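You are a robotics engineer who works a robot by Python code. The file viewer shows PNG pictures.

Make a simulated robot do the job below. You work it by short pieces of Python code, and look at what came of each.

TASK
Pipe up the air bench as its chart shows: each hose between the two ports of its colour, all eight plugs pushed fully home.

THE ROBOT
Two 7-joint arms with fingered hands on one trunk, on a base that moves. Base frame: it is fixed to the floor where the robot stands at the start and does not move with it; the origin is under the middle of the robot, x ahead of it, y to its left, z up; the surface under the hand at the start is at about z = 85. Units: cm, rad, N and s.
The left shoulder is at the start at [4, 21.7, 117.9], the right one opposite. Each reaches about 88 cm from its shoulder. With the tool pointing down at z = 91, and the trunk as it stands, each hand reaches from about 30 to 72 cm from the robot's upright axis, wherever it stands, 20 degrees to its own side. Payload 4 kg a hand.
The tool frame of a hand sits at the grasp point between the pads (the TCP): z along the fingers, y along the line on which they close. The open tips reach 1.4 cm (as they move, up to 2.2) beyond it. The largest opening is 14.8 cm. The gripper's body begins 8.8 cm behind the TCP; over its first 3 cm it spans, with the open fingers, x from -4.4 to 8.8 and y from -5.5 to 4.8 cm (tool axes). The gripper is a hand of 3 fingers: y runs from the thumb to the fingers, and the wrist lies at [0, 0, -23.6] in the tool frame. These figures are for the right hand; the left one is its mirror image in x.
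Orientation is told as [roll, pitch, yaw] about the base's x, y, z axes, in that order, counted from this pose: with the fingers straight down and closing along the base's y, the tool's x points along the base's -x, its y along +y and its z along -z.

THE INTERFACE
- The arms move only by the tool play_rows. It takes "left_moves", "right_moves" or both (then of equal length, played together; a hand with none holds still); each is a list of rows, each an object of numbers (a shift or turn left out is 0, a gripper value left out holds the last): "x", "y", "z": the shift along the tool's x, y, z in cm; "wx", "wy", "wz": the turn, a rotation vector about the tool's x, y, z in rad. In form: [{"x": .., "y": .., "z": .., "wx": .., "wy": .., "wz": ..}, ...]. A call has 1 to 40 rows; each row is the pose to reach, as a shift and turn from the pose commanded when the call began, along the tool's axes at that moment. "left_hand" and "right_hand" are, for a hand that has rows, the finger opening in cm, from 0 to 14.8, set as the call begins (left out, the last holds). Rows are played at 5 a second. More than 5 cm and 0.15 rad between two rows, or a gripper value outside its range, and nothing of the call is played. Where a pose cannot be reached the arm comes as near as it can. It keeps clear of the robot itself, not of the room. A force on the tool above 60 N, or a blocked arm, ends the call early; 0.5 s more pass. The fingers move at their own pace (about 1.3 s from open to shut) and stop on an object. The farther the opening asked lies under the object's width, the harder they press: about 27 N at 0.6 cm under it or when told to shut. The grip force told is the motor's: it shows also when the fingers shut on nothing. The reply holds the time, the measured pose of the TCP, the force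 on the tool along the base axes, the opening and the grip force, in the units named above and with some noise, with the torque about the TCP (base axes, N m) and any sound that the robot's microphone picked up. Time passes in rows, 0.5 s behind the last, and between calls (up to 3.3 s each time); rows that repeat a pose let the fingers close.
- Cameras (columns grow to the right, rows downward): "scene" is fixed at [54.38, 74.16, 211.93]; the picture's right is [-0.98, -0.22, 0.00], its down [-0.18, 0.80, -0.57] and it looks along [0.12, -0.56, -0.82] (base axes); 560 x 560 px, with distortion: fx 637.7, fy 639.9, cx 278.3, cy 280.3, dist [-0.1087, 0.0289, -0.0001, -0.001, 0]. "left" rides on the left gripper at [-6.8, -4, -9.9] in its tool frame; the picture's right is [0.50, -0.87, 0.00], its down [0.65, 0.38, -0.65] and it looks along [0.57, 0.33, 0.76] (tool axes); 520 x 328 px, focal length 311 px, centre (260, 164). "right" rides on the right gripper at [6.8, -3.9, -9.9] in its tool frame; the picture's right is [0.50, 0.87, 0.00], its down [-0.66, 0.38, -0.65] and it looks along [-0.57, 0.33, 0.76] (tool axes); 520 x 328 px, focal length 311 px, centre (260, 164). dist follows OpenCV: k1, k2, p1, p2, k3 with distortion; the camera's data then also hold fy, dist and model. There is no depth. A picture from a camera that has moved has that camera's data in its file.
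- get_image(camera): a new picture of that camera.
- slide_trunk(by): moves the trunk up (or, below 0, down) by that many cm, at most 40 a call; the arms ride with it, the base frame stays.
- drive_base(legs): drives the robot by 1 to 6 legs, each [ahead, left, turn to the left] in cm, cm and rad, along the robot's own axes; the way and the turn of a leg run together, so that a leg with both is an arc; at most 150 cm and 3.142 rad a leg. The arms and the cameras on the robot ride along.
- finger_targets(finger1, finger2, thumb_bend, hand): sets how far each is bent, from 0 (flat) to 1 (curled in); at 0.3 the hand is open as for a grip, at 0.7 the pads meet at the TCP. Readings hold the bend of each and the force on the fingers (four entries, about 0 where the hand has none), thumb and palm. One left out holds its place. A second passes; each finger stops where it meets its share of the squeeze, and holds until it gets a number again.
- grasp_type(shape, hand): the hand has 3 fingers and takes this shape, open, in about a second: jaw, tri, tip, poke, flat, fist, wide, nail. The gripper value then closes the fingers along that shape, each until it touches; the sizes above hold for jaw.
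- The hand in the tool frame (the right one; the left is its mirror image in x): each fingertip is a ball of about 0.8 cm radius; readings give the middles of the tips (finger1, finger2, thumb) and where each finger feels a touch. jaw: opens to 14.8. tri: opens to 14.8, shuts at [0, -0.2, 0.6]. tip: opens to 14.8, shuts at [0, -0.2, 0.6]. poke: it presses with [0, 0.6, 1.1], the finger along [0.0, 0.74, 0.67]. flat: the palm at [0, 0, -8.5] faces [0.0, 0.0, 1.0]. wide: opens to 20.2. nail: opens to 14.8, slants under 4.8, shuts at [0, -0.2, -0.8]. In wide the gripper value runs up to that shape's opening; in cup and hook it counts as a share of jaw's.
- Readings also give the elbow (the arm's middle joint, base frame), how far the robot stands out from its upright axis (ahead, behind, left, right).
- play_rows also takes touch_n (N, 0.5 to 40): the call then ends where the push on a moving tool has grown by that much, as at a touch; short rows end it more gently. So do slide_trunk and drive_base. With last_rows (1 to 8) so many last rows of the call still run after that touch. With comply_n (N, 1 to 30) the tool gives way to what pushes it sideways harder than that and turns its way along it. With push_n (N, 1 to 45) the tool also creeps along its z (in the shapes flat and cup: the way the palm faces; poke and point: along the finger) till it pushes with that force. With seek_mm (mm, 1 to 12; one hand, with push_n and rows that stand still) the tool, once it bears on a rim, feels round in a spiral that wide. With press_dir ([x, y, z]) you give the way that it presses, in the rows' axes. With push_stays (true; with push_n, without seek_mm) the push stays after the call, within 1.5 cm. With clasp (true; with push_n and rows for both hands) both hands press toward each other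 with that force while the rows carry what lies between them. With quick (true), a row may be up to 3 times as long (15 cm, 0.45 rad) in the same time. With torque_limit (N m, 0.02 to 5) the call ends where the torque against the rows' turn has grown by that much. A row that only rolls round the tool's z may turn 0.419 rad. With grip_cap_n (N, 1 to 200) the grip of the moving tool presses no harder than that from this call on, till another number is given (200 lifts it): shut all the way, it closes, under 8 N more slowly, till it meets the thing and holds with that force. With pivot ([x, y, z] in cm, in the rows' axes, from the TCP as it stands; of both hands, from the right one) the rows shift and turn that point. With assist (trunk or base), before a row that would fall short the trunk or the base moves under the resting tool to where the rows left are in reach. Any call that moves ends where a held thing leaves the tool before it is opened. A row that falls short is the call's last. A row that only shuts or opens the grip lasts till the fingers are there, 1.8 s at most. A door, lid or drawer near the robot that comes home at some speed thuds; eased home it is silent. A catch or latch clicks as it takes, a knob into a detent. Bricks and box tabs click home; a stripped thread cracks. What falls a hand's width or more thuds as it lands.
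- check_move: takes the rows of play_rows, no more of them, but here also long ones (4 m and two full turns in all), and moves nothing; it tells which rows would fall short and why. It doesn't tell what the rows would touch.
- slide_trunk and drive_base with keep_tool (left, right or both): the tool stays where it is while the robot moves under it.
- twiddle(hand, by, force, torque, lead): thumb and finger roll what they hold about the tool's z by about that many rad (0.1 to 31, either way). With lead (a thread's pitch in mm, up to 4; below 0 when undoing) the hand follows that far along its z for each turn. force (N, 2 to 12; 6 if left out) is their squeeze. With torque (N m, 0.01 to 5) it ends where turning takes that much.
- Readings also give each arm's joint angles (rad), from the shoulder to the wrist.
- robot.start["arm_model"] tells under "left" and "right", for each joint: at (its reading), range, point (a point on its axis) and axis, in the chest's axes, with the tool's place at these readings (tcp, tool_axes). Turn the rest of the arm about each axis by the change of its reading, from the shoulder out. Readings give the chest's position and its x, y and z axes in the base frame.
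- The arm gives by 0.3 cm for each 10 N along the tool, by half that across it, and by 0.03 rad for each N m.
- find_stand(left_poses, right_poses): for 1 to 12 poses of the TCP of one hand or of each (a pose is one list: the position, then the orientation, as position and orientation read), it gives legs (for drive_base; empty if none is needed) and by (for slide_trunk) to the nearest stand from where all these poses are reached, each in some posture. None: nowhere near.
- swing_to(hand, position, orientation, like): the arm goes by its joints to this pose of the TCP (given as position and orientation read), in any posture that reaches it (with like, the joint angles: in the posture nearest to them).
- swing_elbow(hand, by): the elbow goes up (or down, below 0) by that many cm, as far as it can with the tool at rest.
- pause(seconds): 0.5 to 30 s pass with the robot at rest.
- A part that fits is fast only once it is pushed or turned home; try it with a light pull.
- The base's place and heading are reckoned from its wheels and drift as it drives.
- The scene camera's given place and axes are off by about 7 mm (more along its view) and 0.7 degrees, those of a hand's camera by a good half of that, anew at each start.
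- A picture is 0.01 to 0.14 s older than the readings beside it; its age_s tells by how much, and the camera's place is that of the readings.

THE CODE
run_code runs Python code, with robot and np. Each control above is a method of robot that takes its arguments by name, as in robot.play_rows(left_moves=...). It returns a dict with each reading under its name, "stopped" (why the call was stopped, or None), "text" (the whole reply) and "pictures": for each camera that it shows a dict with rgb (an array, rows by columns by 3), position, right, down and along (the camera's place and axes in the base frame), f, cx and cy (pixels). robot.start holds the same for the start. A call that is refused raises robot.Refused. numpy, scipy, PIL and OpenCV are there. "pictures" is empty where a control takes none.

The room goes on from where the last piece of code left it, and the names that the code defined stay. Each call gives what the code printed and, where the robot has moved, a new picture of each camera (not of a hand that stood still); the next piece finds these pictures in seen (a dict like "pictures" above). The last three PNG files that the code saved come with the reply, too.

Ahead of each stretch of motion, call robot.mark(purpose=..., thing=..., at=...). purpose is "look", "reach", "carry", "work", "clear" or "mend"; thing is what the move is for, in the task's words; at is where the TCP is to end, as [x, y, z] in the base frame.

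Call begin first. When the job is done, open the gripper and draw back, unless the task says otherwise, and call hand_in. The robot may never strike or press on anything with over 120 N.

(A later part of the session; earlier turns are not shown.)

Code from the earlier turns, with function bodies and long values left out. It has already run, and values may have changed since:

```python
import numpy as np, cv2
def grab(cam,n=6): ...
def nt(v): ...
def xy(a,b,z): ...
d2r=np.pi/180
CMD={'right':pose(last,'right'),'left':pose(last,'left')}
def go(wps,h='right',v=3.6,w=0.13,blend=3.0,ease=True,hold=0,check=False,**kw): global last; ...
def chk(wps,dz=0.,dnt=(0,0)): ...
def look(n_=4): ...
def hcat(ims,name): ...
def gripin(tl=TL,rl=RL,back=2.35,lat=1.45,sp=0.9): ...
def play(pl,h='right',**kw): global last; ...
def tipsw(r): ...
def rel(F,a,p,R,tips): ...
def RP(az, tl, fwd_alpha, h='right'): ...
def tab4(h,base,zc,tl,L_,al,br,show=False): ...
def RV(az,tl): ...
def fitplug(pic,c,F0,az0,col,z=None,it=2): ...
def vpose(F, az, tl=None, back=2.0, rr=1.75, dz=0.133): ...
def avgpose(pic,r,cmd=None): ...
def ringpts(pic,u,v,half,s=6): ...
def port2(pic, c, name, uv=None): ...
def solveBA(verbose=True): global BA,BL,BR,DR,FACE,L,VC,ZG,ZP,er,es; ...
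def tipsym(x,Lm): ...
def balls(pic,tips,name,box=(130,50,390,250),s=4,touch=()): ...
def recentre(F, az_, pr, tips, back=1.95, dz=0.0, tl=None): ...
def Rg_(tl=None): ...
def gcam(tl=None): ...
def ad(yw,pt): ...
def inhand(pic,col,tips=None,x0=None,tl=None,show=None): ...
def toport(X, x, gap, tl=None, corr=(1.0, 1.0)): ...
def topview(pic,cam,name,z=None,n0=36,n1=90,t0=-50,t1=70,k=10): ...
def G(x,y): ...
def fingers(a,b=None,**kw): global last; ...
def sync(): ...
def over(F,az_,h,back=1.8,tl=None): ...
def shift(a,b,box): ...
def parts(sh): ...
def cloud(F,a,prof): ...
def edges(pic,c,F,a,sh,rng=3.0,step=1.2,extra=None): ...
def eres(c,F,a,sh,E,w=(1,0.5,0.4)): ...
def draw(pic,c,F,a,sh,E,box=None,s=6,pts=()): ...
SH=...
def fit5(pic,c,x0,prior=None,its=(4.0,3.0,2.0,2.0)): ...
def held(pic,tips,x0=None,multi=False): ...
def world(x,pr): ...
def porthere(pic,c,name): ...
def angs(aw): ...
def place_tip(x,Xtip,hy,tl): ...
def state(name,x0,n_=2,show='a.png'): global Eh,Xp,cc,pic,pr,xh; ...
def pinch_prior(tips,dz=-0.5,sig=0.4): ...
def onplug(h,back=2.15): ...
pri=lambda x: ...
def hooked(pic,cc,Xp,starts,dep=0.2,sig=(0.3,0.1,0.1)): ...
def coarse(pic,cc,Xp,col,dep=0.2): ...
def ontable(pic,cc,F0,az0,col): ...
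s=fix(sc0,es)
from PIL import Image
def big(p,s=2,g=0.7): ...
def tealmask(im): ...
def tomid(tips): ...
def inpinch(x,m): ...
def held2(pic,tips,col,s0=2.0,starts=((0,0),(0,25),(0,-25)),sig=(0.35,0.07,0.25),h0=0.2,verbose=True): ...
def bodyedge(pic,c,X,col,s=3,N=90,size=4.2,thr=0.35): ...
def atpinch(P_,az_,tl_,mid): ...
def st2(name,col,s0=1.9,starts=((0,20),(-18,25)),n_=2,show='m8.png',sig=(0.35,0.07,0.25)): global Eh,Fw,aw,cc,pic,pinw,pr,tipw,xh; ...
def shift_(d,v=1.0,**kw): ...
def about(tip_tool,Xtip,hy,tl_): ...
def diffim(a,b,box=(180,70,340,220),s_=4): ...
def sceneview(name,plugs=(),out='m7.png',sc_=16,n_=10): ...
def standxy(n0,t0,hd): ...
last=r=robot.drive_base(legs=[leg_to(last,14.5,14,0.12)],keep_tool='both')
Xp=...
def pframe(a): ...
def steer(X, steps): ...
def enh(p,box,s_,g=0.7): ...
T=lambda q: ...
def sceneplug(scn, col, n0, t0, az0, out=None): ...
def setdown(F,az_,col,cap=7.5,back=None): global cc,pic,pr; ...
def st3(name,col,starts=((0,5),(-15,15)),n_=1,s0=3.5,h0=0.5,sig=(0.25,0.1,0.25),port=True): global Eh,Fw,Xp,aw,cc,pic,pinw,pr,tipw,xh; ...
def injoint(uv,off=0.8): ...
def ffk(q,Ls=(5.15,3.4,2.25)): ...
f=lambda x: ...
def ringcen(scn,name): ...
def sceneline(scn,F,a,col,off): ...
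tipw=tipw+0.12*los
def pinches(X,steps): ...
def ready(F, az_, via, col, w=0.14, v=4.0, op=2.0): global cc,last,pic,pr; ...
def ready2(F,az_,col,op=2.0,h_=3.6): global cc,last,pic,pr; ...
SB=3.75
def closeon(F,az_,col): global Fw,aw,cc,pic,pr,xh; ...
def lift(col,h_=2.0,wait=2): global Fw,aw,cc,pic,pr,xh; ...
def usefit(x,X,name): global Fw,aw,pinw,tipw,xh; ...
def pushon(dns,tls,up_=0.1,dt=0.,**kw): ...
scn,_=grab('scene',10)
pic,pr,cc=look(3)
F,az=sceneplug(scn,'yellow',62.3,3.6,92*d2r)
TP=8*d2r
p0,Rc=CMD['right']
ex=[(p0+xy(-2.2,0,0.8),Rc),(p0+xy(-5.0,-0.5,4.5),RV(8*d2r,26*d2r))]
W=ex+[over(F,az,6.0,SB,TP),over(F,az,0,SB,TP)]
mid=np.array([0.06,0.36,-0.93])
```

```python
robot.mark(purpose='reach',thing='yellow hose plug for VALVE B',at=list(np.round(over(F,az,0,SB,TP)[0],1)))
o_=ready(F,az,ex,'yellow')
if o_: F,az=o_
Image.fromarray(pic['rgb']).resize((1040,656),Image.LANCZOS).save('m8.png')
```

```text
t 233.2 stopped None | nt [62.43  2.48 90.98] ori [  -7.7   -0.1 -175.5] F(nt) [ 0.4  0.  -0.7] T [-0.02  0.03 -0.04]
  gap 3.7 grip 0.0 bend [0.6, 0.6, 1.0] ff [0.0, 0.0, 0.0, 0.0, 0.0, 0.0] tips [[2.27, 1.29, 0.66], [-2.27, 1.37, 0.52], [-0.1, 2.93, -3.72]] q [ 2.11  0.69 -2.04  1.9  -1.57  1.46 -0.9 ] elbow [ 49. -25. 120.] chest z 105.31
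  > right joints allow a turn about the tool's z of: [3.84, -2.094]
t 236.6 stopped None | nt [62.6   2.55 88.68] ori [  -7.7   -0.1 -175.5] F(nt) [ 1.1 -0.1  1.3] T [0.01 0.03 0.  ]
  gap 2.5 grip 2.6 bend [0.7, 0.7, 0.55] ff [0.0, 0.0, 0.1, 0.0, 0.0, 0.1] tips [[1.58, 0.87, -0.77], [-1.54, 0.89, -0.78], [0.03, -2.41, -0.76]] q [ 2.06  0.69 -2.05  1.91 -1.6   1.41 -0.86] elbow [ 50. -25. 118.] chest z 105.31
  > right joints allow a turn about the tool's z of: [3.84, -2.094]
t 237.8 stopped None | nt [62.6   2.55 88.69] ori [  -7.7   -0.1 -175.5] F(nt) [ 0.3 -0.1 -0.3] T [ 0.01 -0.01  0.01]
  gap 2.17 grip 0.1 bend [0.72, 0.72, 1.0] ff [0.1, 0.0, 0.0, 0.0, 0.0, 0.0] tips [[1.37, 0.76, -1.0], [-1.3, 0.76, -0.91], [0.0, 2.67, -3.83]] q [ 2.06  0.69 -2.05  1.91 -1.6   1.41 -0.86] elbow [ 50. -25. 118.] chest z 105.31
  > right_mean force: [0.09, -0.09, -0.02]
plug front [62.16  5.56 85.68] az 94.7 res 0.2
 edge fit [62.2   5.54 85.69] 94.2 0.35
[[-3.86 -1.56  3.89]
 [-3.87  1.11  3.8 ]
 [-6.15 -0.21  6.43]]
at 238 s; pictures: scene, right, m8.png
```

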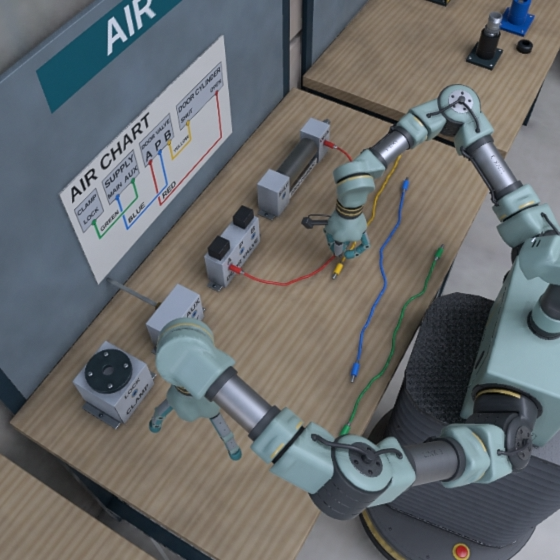

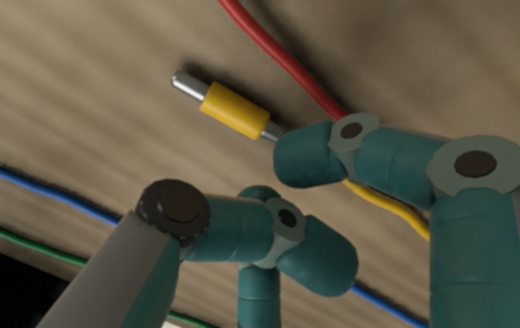

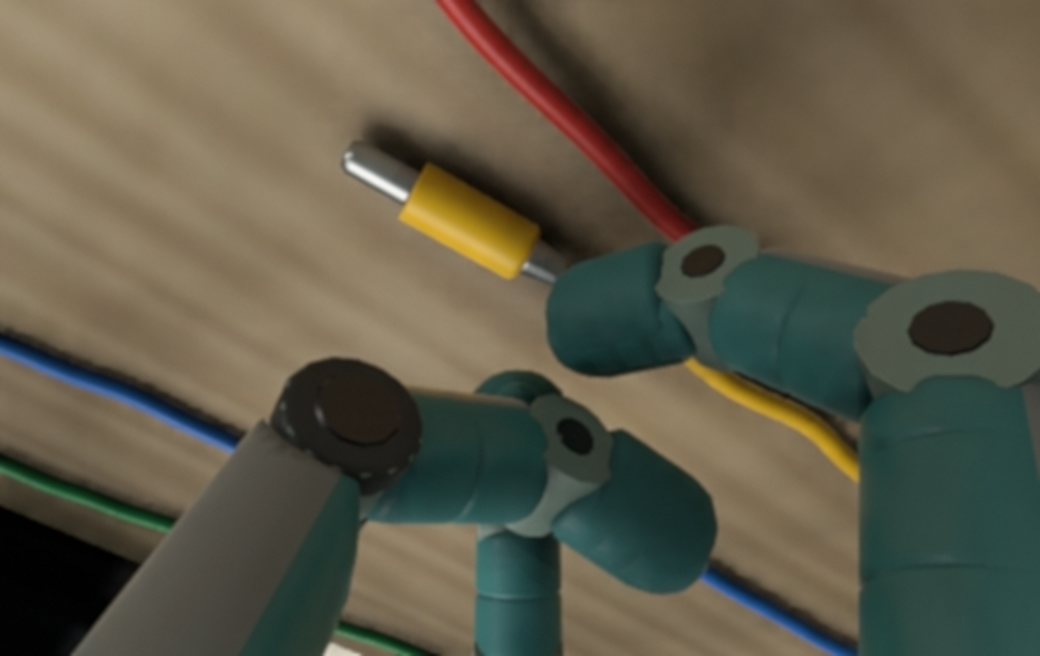

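```python
F,az,rl=setdown(F,az,'yellow',cap=10)
Image.fromarray(pic['rgb']).resize((1040,656),Image.LANCZOS).save('m8.png')
```

```text
t 240.6 stopped stopped in row 9 (right hand): the force on the tool changed by as much as was asked; the commanded pose now lies on the row's line, as far along as the tool got | nt [62.23  2.85 85.15] ori [  -7.7    0.1 -175.5] F(nt) [ 0.7 -0.3  1.9] T [-0.03 -0.06  0.01]
  gap 2.46 grip 0.1 bend [0.72, 0.72, 1.0] ff [0.0, 0.0, 0.0, 0.0, 0.0, 0.1] tips [[1.37, 0.76, -1.0], [-1.3, 0.76, -0.91], [-0.11, 2.71, -4.22]] q [ 2.    0.69 -2.06  1.94 -1.66  1.35 -0.79] elbow [ 51. -25. 116.] chest z 105.31
  > right joints allow a turn about the tool's z of: [3.84, -2.094]
  > stopped in row 9 (right hand): the force on the tool changed by as much as was asked; the commanded pose now lies on the row's line, as far along as the tool got
plug front [62.01  5.65 85.68] az 94.2 res 0.39
 edge fit [62.11  5.64 85.77] 94.4 0.46
[[-3.65 -1.34  0.36]
 [-3.65  1.33  0.27]
 [-6.02  0.13  3.29]]
at 241 s; pictures: scene, right, m8.png
```

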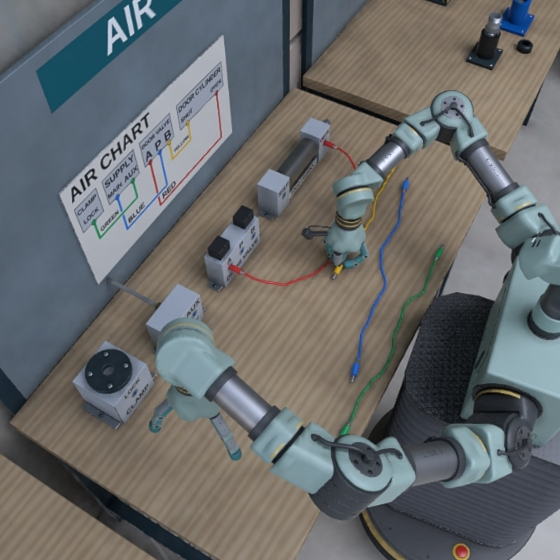

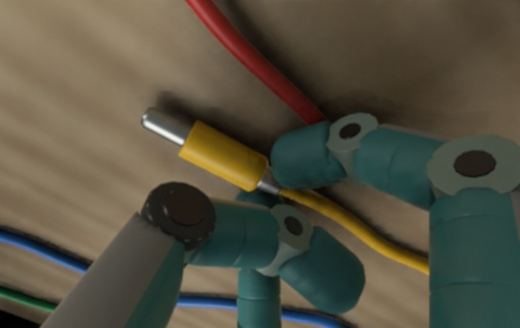

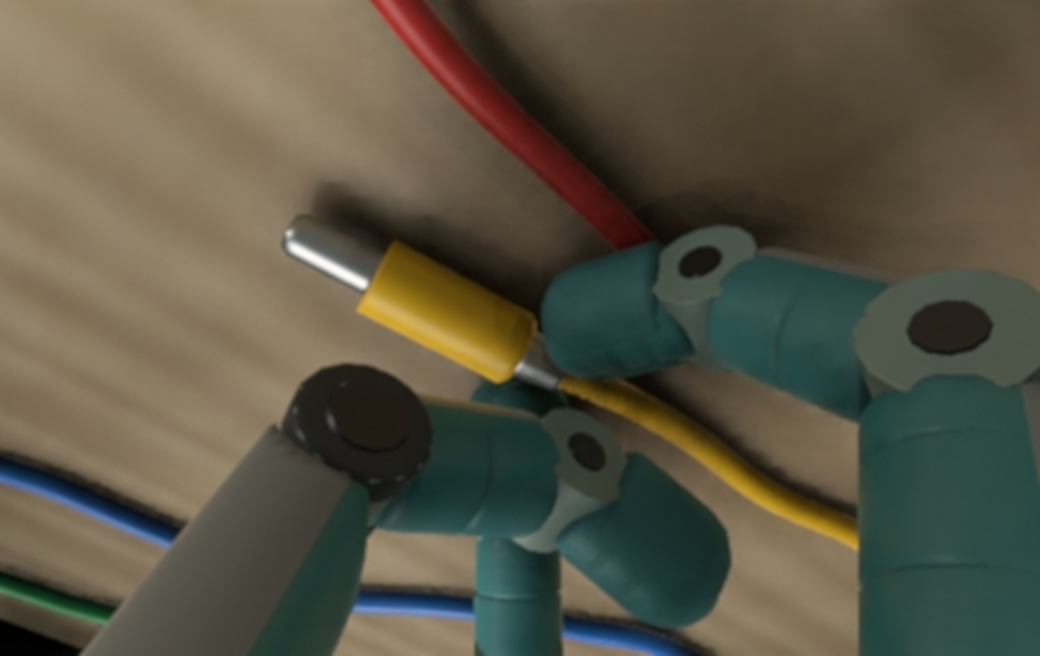

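```python
F,az=closeon(F,az,'yellow')
```

```text
t 241.8 stopped None | nt [62.31  2.72 85.13] ori [  -7.7   -0.1 -175.5] F(nt) [-0.1  0.1 -0.1] T [-0.04 -0.01  0.05]
  gap 2.33 grip 3.6 bend [0.75, 0.75, 1.0] ff [3.3, 3.4, 0.0, 0.1, 0.0, 0.0] tips [[0.94, 0.48, -1.3], [-0.95, 0.44, -1.31], [-0.01, 2.62, -4.25]] q [ 2.    0.69 -2.06  1.94 -1.66  1.35 -0.79] elbow [ 51. -25. 116.] chest z 105.31
  > right_mean force: [0.14, -0.27, 0.71]
  > right_touch: [[0.55, -0.32, -0.64], [-0.53, -0.27, -0.76], -]
plug front [61.48  5.76 85.68] az 96.2 res 1.5
 edge fit [61.81  5.75 86.12] 99.2 0.24
[[-3.7  -0.9   0.66]
 [-3.51  0.98  0.68]
 [-6.13  0.25  3.3 ]]
at 242 s; pictures: scene, m8.png
```

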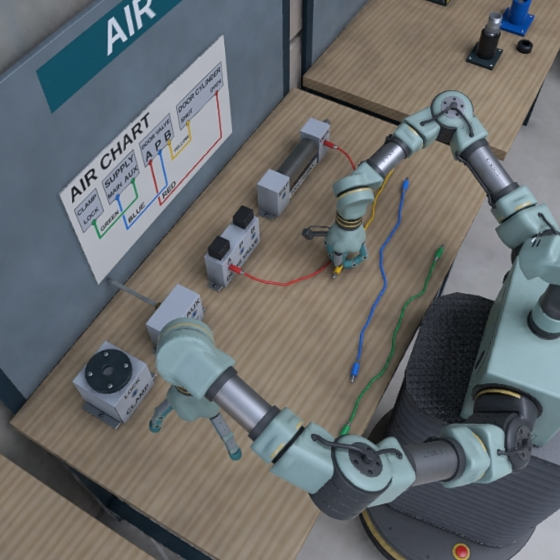

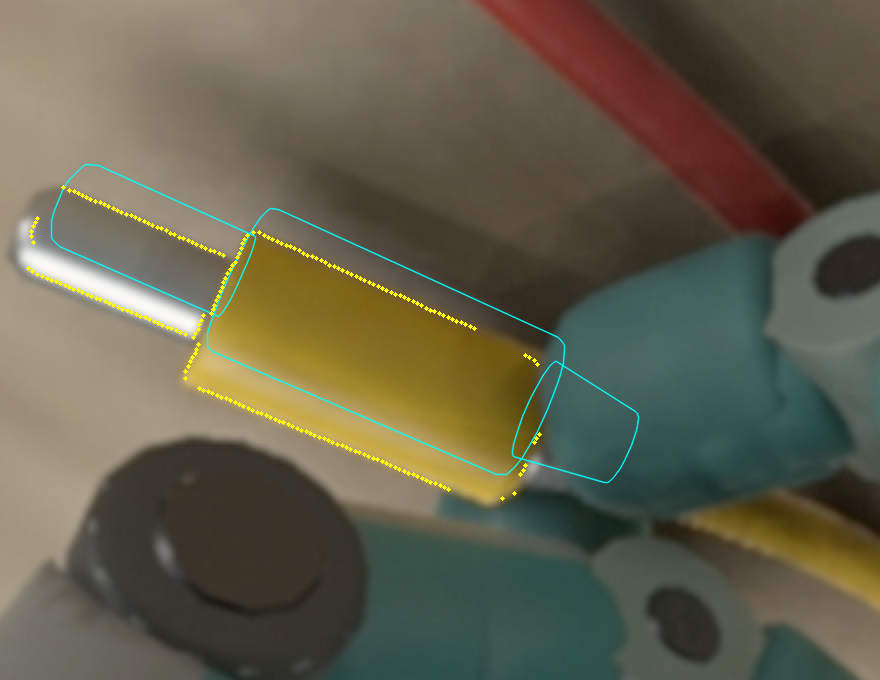

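```python
xh,E,q_=held2(pic,last['right_fingertips'],'yellow',s0=3.55,starts=((0,28),(3,36)),sig=(0.3,0.1,0.3),h0=0.4); Fw,aw=world(xh,pr); print(nt(Fw).round(2),angs(aw).round(1))
draw(pic,cc,Fw,aw,SH,E,box=(110,60,340,240),s=4).save('m8.png')
```

```text
costs [(np.float64(17.2), [3.0, 27.0]), (np.float64(17.4), [3.0, 27.0])] 
 body: tip [3.57 0.01 3.15] [ 2.6 27.5] [3.6  0.21 0.13] 
 edge: tip [3.62 0.07 3.04] [ 2.1 27.1] pinch s,l,h [3.6  0.1  0.22] cost 16.6 sec 1.16
[62.04  5.78 86.43] [96.4  4.8]
at 242 s; pictures: m8.png
```

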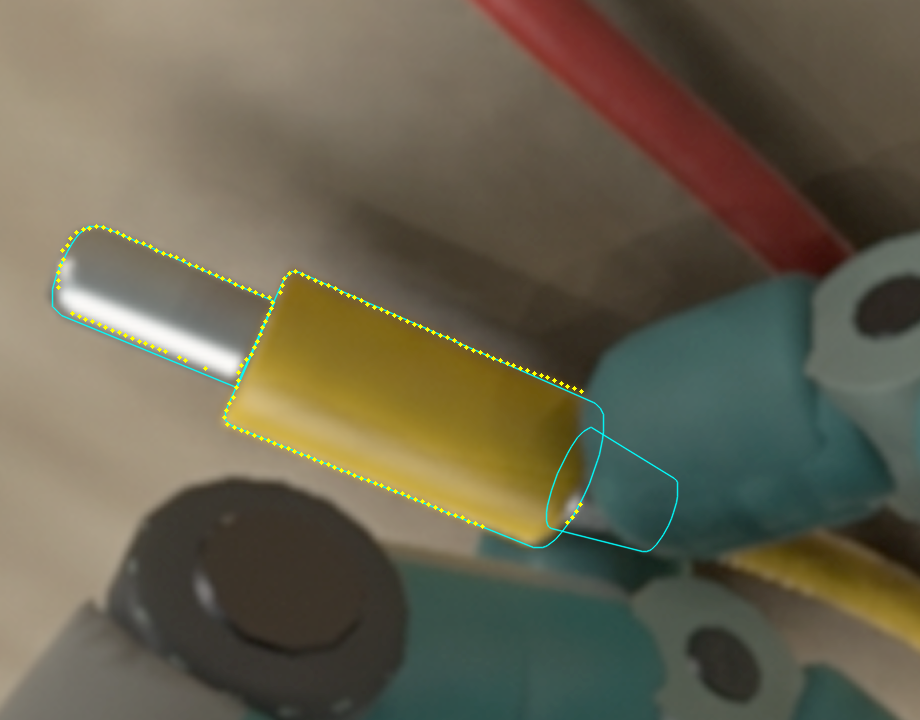

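```python
sync(); mid=np.mean(np.array(last['right_fingertips'])[:2],0); CMD['right']=(pr[0],CMD['right'][1]); P0=nt(pr[0]+pr[1]@mid); print(P0)
robot.mark(purpose='carry',thing='yellow hose plug to VALVE B',at=list(np.round(atpinch((77.0,8.53,90.7),0,8,mid)[0],1)))
W=[atpinch(P0+[0,0.2,2.0],94,8,mid),atpinch((64.5,5.5,90.3),80,8,mid),atpinch((71.5,8.6,90.9),35,8,mid),atpinch((77.0,8.53,90.7),0,8,mid)]
print(chk(W))
r=go(W,v=2.4,w=0.125,blend=1.3)
st3('B','yellow',starts=((2,27),(15,35)),h0=0.4,s0=3.6,n_=3)
```

```text
[62.346  2.187 86.353]
every row is in reach
t 245.4 stopped None | nt [77.7   8.42 89.49] ori [-8.1 -0.4 89.7] F(nt) [ 0.4  0.8 -1.1] T [ 0.   -0.01  0.04]
  gap 2.27 grip 2.3 bend [0.76, 0.75, 1.0] ff [0.8, 2.5, 0.0, 0.0, 0.1, 0.0] tips [[0.77, 0.28, -1.31], [-0.95, 0.44, -1.31], [-0.07, 2.84, -4.21]] q [ 1.95  0.32 -2.04  1.26 -1.68  1.53  0.51] elbow [ 55. -12. 117.] chest z 105.35
  > right_touch: [[0.48, -0.46, -0.96], [-0.61, -0.29, -0.96], -]
  > right joints allow a turn about the tool's z of: [2.443, -3.491]
 costs [(np.float64(25.9), [9.0, 32.0]), (np.float64(25.9), [9.0, 32.0])] 
 body: tip [3.42 0.79 3.31] [ 9.5 32.4] [3.49 0.03 0.39] 
 edge: tip [3.35 0.7  3.47] [ 8.7 34.4] pinch s,l,h [3.49 0.05 0.39] cost 12.6 sec 1.04
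B seen [83.1   8.63 90.4 ] map [83.3   8.53 90.39] ring 0.83
tip-hole (n,t,z) [-0.98  0.47  1.07] plug yaw,pitch [ 7.  12.8] pinch-hole [-5.93 -0.11  0.34]
at 245 s; pictures: scene, right, m8.png, m7.png
```

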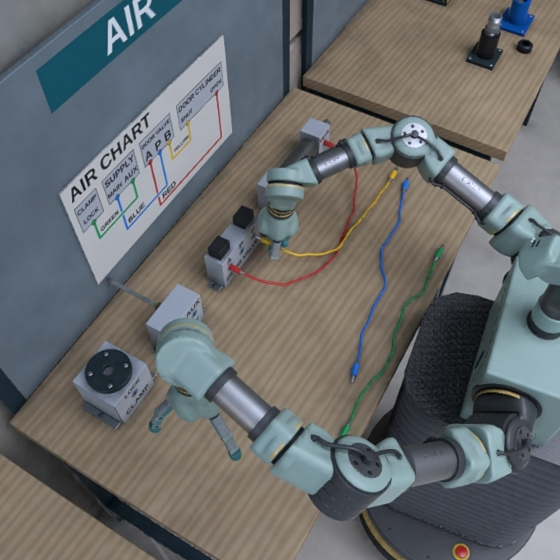

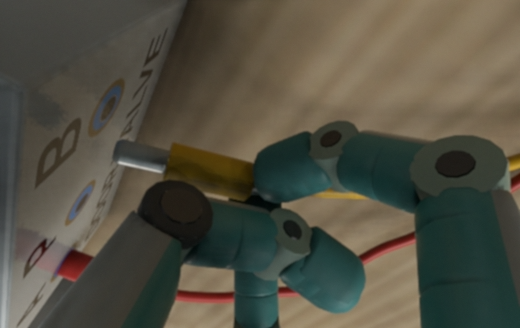

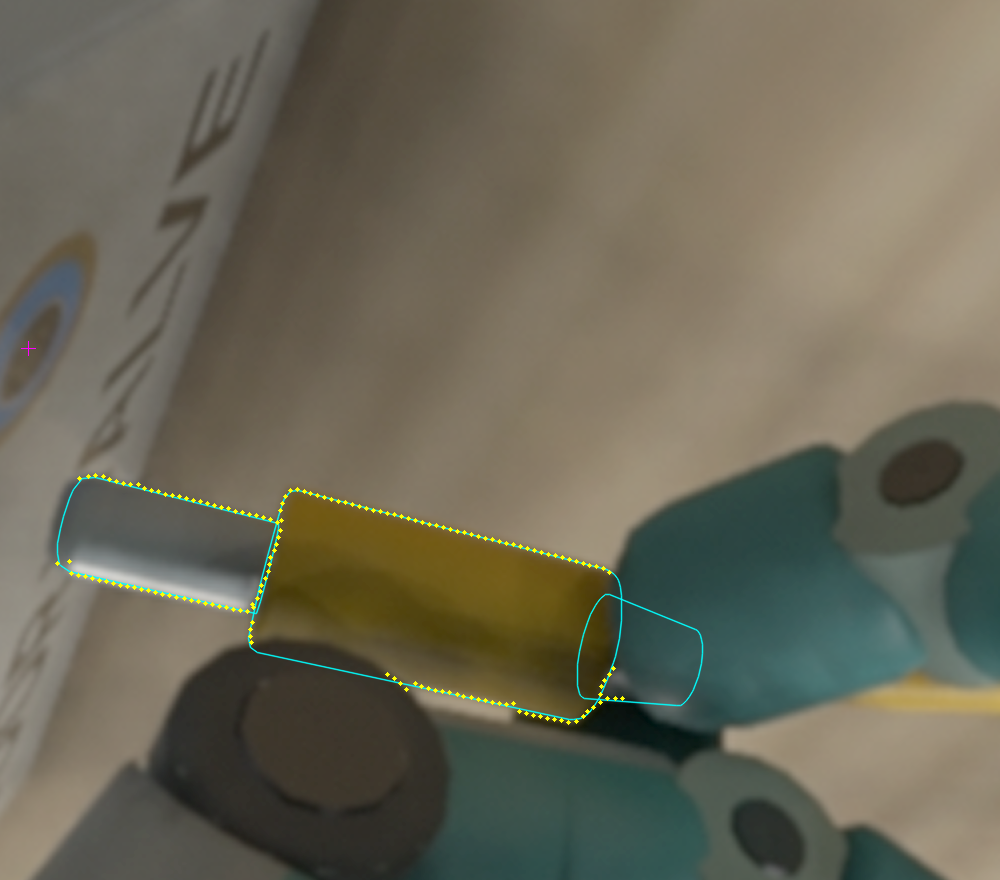

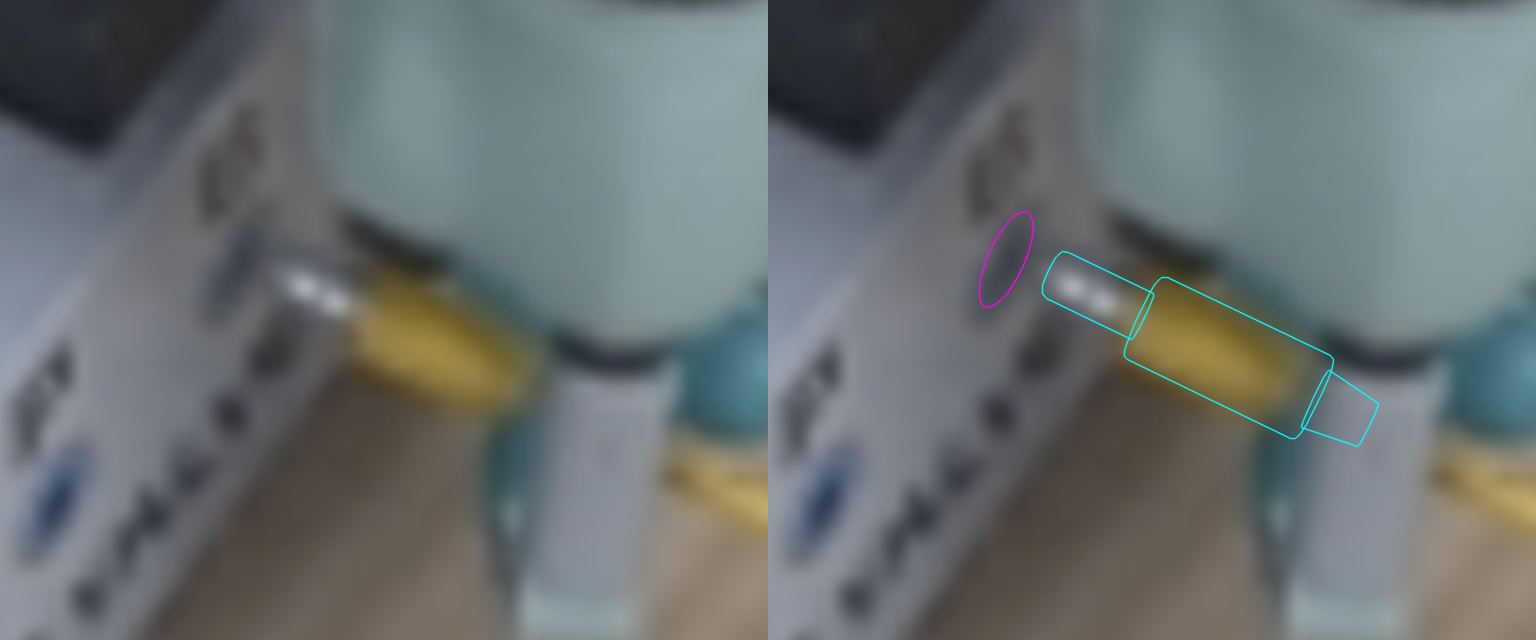

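```python
X=Xp.copy(); yw,pt=angs(aw)
robot.mark(purpose='work',thing='yellow hose plug into VALVE B',at=list(np.round(atpinch((80.4,8.6,90.7),0,30,mid)[0],1)))
W=steer(X,[(-0.92,0.38,0.85,yw,pt,0,8),(-0.78,0.2,0.45,yw,pt,0,8),(-0.6,0.04,0.1,yw,pt,0,8),(-0.38,0,0,yw,pt,0,8),(-0.15,0,0,yw,pt,0,8),(0.05,0,0,yw,pt,0,8),(0.2,0.01,0.02,yw,pt,0,8),(0.33,0.02,0.04,yw-0.5,pt-0.5,0,8.5)])
r=play(W,touch_n=4)
st3('B','yellow',starts=((9,34),),h0=0.4,s0=3.5,n_=3,port=False)
```

```text
t 247.7 stopped None | nt [78.98  7.88 88.51] ori [-8.7 -0.1 89.9] F(nt) [-2.2 -0.4 -1.1] T [-0.03  0.01  0.01]
  gap 2.29 grip 3.2 bend [0.76, 0.75, 1.0] ff [2.2, 3.9, 0.0, 0.0, 0.0, 0.1] tips [[0.77, 0.28, -1.31], [-0.95, 0.44, -1.31], [-0.04, 2.81, -4.08]] q [ 1.92  0.31 -2.04  1.21 -1.69  1.52  0.48] elbow [ 55. -12. 116.] chest z 105.35
  > right_touch: [[0.46, -0.41, -0.82], [-0.63, -0.3, -0.91], -]
  > right joints allow a turn about the tool's z of: [2.618, -3.316]
 costs [(np.float64(29.3), [8.0, 31.0])] 
 body: tip [3.43 0.63 3.32] [ 8.  31.4] [3.49 0.08 0.29] 
 edge: tip [3.46 0.78 3.21] [ 9.5 30.9] pinch s,l,h [3.48 0.05 0.37] cost 19.5 sec 1.08
tip-hole (n,t,z) [ 0.07  0.2  -0.14] plug yaw,pitch [8.2 9.9] pinch-hole [-4.88 -0.49 -0.63]
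at 248 s; pictures: scene, right, m8.png, m7.png
```

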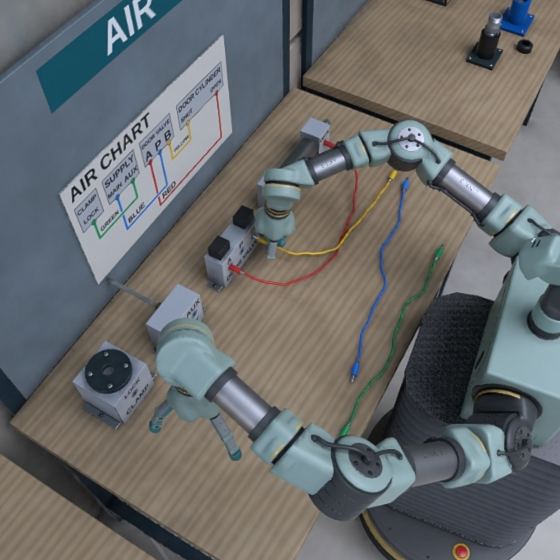

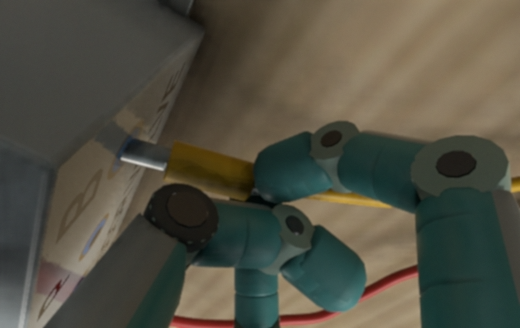

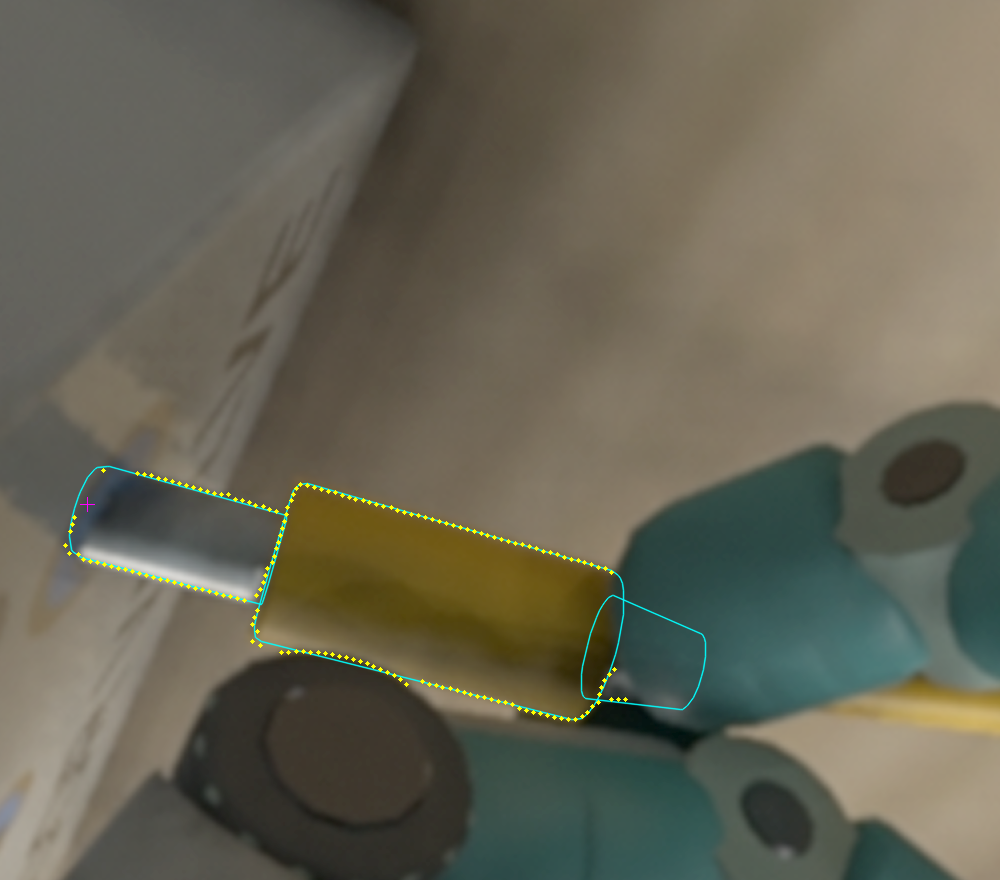

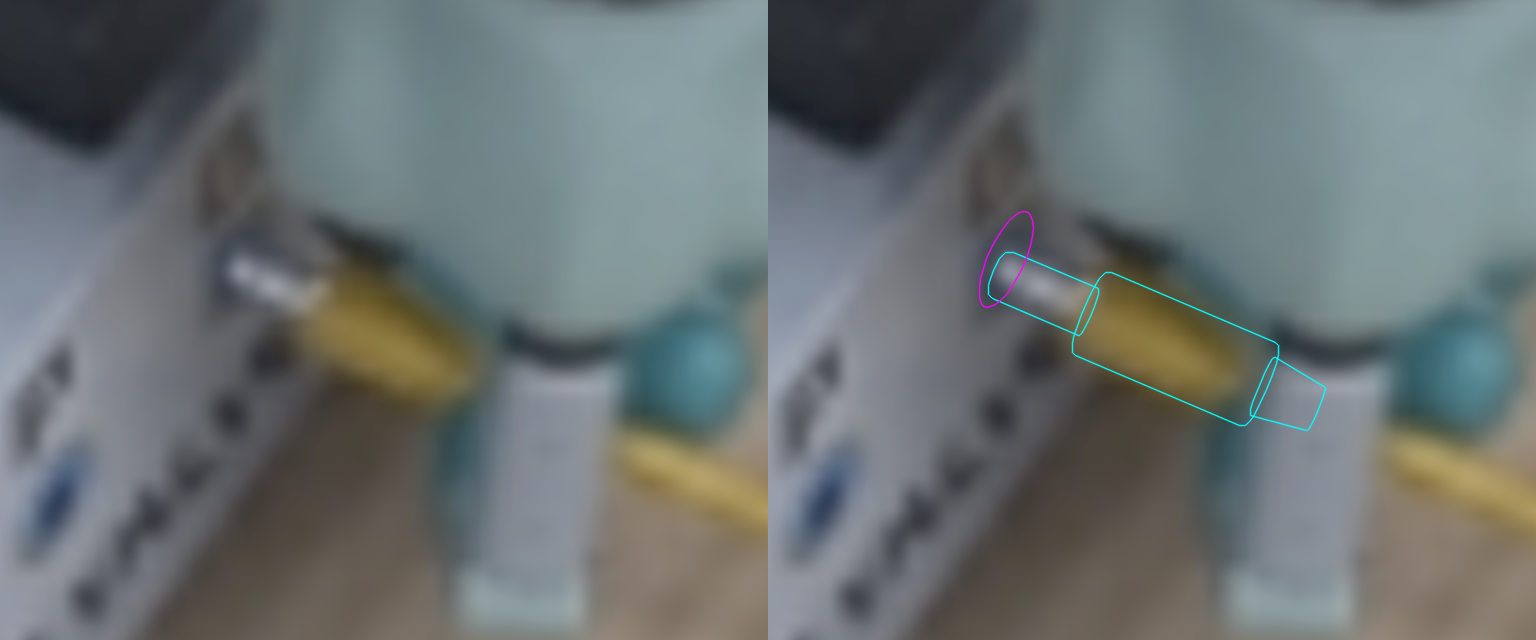

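```python
print(nt(pinw-X).round(2))
W=pinches(X,[(-4.68,-0.5,-0.5,0,10),(-4.67,-0.35,-0.3,0,12),(-4.66,-0.18,-0.08,0,14.5),(-4.62,-0.05,0.1,0,17),(-4.54,0,0.2,0,19)])
r=play(W,touch_n=5)
st3('B','yellow',starts=((2,14),),h0=0.3,s0=3.5,n_=3,port=False); print(nt(pinw-X).round(2),nt(tipw-X).round(2))
```

```text
[-4.68 -0.59 -0.64]
t 249.2 stopped None | nt [79.24  8.51 89.44] ori [-18.7  -0.2  89.6] F(nt) [-3.2 -1.  -2.4] T [-0.01  0.02 -0.03]
  gap 2.3 grip 5.7 bend [0.75, 0.75, 1.0] ff [5.9, 5.6, 0.1, 0.1, 0.0, 0.0] tips [[0.86, 0.52, -1.27], [-0.94, 0.47, -1.27], [-0.05, 2.56, -4.3]] q [ 1.98  0.35 -2.07  1.41 -1.82  1.36  0.76] elbow [ 54. -13. 118.] chest z 105.28
  > right_touch: [[0.62, -0.17, -0.67], [-0.63, -0.14, -0.6], -]
  > right joints allow a turn about the tool's z of: [2.793, -3.665]
 costs [(np.float64(18.0), [-0.0, 11.0])] 
 body: tip [ 4.01 -0.08  1.78] [-0.4 10.5] [3.63 0.08 0.01] 
 edge: tip [ 4.02 -0.09  1.87] [-2.  13.6] pinch s,l,h [ 3.66 -0.05  0.2 ] cost 10.9 sec 0.61
tip-hole (n,t,z) [ 0.28 -0.13  0.17] plug yaw,pitch [-2.4  2.4] pinch-hole [-4.91  0.04  0.16]
[-4.71 -0.06  0.15] [ 0.48 -0.23  0.16]
at 249 s; pictures: scene, right, m8.png, m7.png
```

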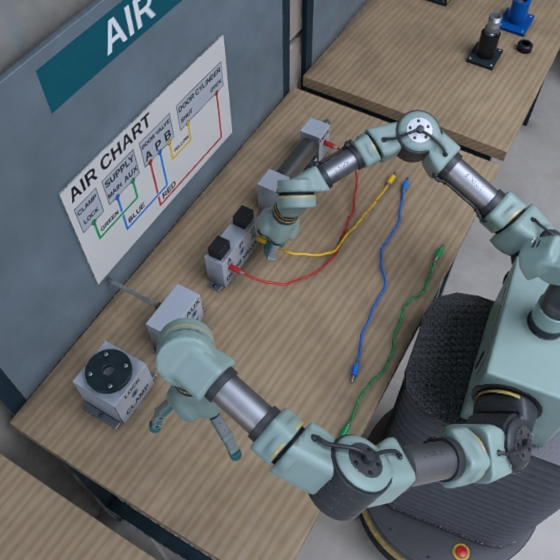

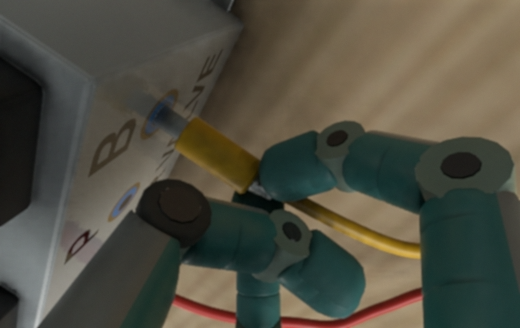

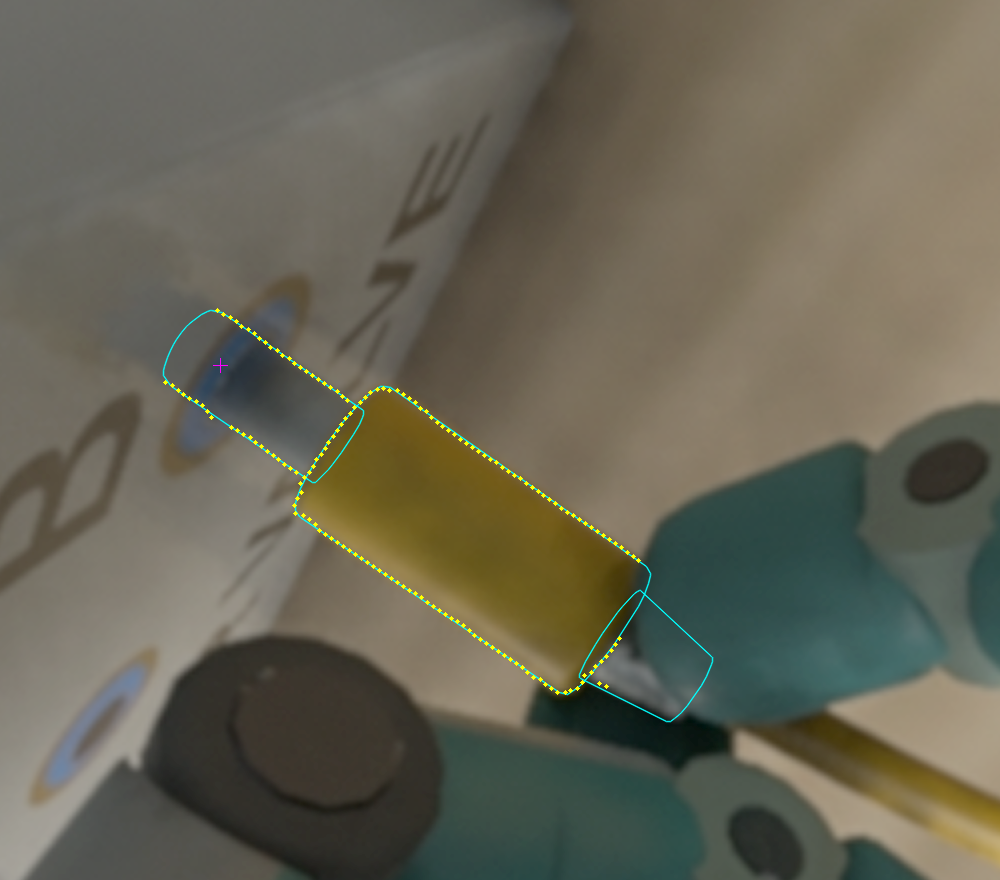

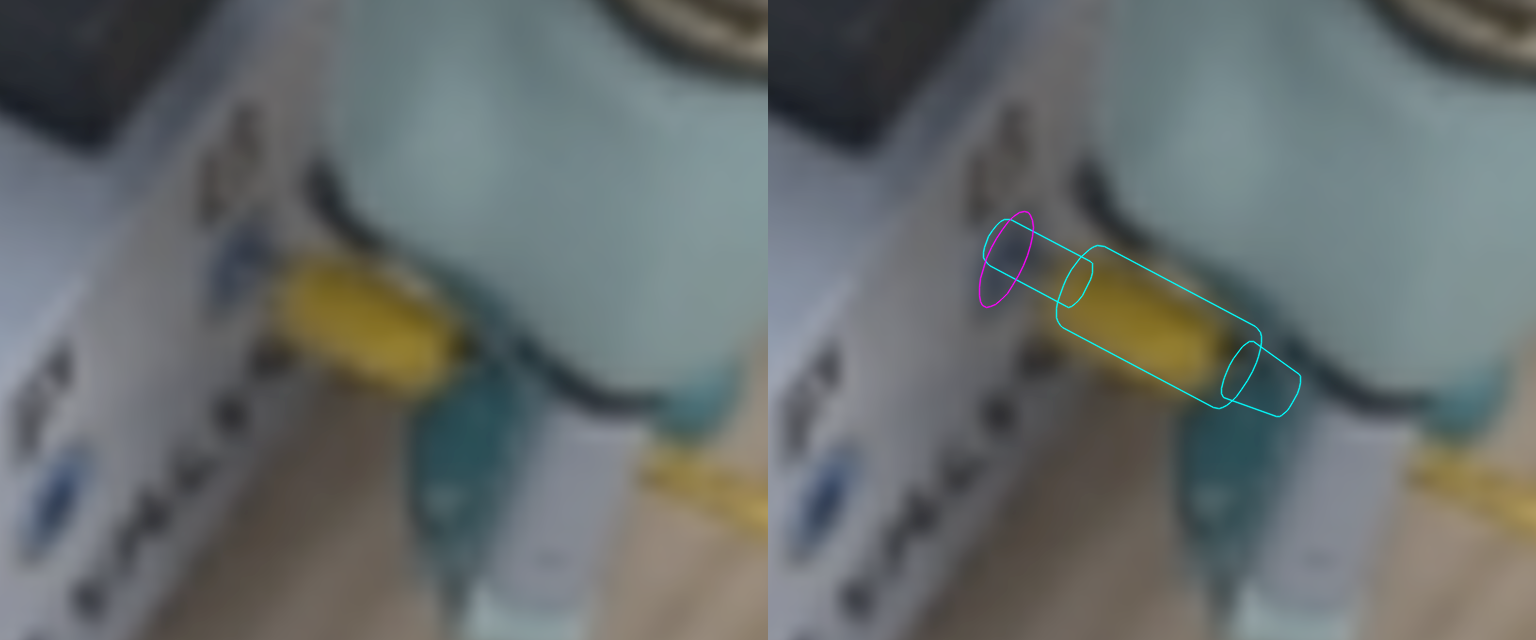

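```python
W=pinches(X,[(-4.55,-0.08,0.12,0,20.2),(-4.4,-0.09,0.1,0,21.4),(-4.25,-0.1,0.1,0,22.6),(-4.1,-0.1,0.1,0,23.8),(-3.95,-0.1,0.1,0,25),(-3.8,-0.1,0.11,0,26),(-3.65,-0.1,0.13,0,27),(-3.5,-0.1,0.15,0,28)])
r=play(W,touch_n=12,grip_cap_n=24)
st3('B','yellow',starts=((0,4),),h0=0.15,s0=3.6,n_=3,port=False); print(nt(pinw-X).round(2),nt(tipw-X).round(2))
```

```text
t 251.5 stopped None | nt [80.38  8.67 89.68] ori [-27.8  -0.6  89.8] F(nt) [-12.1  -1.5  -1.6] T [-0.01 -0.03  0.04]
  gap 2.16 grip 7.9 bend [0.74, 0.74, 1.0] ff [8.1, 7.4, 0.0, 0.1, 0.1, 0.1] tips [[0.98, 0.66, -1.27], [-0.99, 0.72, -1.12], [-0.04, 2.8, -4.24]] q [ 1.99  0.38 -2.09  1.53 -1.99  1.26  0.96] elbow [ 54. -15. 118.] chest z 105.38
  > right_touch: [[0.61, 0.24, -0.56], [-0.57, 0.25, -0.68], -]
  > right joints allow a turn about the tool's z of: [2.618, -4.014]
 costs [(np.float64(20.0), [-0.0, 4.0])] 
 body: tip [ 3.77 -0.17  1.18] [-0.1  3.8] [ 3.46  0.17 -0.16] 
 edge: tip [3.85 0.01 0.99] [-0.3  4.4] pinch s,l,h [ 3.53 -0.03  0.1 ] cost 13.1 sec 0.99
tip-hole (n,t,z) [0.97 0.12 0.15] plug yaw,pitch [-0.5  2.3] pinch-hole [-4.09  0.13  0.04]
[-3.89  0.03  0.03] [1.17 0.02 0.13]
at 251 s; pictures: scene, right, m8.png, m7.png
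```

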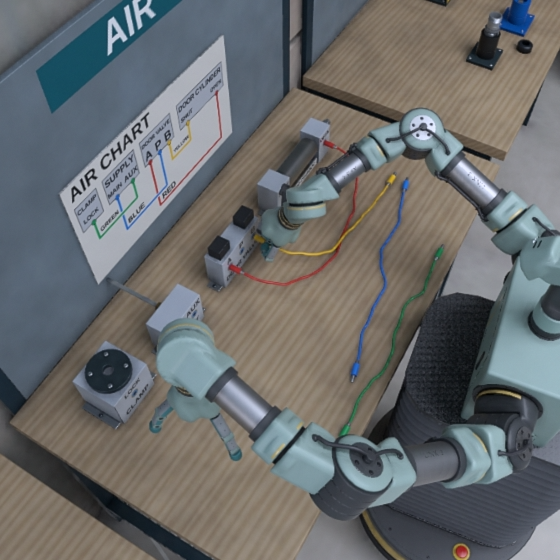

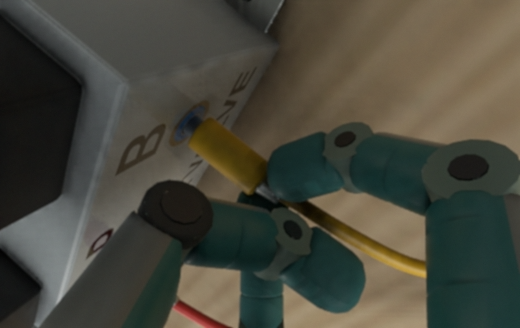

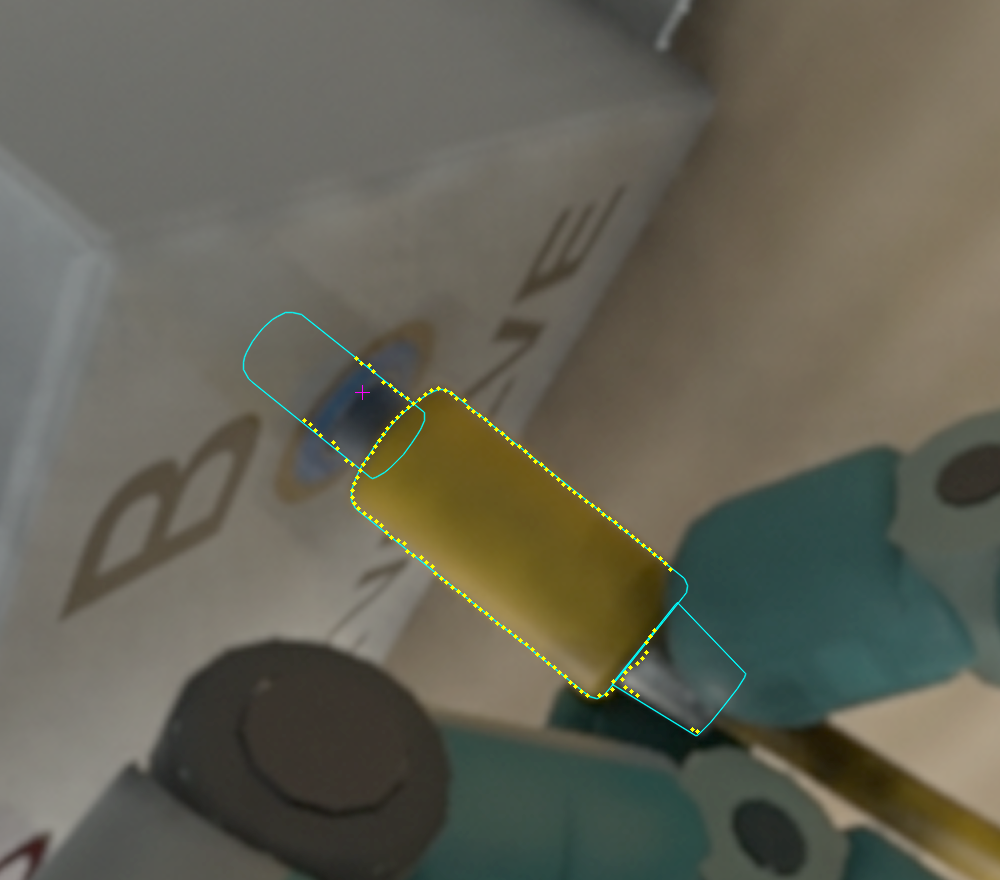

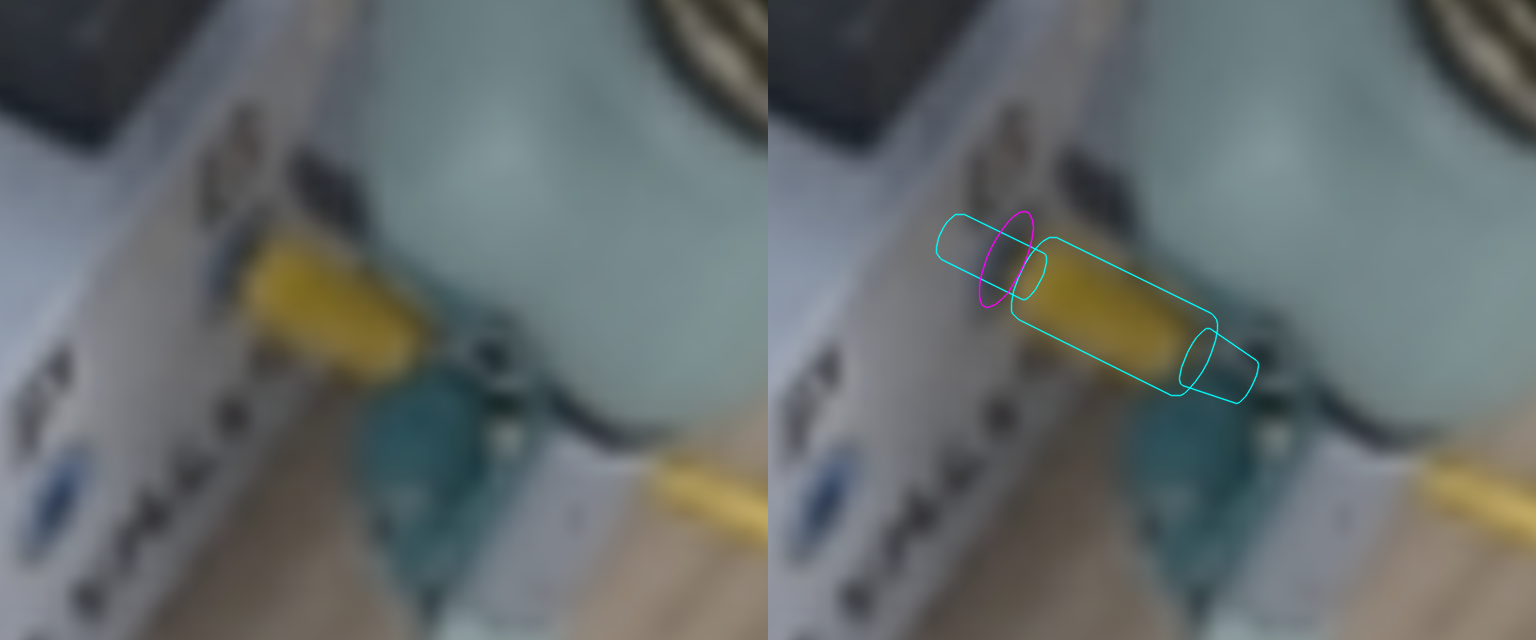

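```python
r=fingers(1.0)
if 'snap' not in r['text']: r=pushon([0.15,0.3,0.45,0.6,0.75],[28.7,29.4,30,30.5,31],up_=0.1,dt=-0.12)
st3('B','yellow',starts=((0,0),),h0=0.15,s0=3.55,n_=3,port=False); print(nt(pinw-X).round(2),nt(tipw-X).round(2))
```

```text
t 252.3 stopped None | nt [80.16  8.6  89.96] ori [-28.   -0.6  89.8] F(nt) [-14.   -0.1   2.5] T [-0.02  0.   -0.01]
  gap 2.43 grip 7.7 bend [0.73, 0.73, 1.0] ff [8.4, 7.6, 0.1, 0.0, 0.0, 0.0] tips [[1.01, 0.65, -0.93], [-0.96, 0.74, -0.77], [0.0, 2.83, -4.13]] q [ 1.99  0.38 -2.09  1.53 -1.99  1.26  0.96] elbow [ 54. -14. 118.] chest z 105.32
  > right_mean force: [-12.62, 3.24, 1.97]
  > right_touch: [[0.54, 0.18, -0.19], [-0.49, 0.3, -0.24], -]
t 253.8 stopped None | nt [80.46  8.64 89.99] ori [-30.6  -0.2  89.9] F(nt) [-24.3   0.5   4.6] T [-0.02  0.04 -0.03]
  gap 2.25 grip 13.1 bend [0.73, 0.73, 1.0] ff [12.2, 13.6, 0.0, 0.0, 0.0, 0.1] tips [[1.01, 0.89, -0.84], [-0.9, 0.9, -0.77], [0.01, 2.8, -3.88]] q [ 1.99  0.38 -2.1   1.56 -2.05  1.24  1.01] elbow [ 54. -14. 118.] chest z 105.28
  > right_touch: [[0.61, 0.51, -0.22], [-0.58, 0.51, -0.34], -]
  > right joints allow a turn about the tool's z of: [2.443, -4.014]
 costs [(np.float64(26.9), [-0.0, 3.0])] 
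 body: tip [ 3.72 -0.15  0.67] [-0.1  3.3] [ 3.38  0.09 -0.14] 
 edge: tip [3.78 0.06 0.41] [0.7 2.5] pinch s,l,h [ 3.43 -0.06  0.06] cost 9.5 sec 1.0
tip-hole (n,t,z) [0.98 0.16 0.06] plug yaw,pitch [0.6 3.1] pinch-hole [-3.98  0.05 -0.15]
[-3.77 -0.05 -0.16] [1.18 0.06 0.04]
at 254 s; pictures: scene, right, m8.png, m7.png
```

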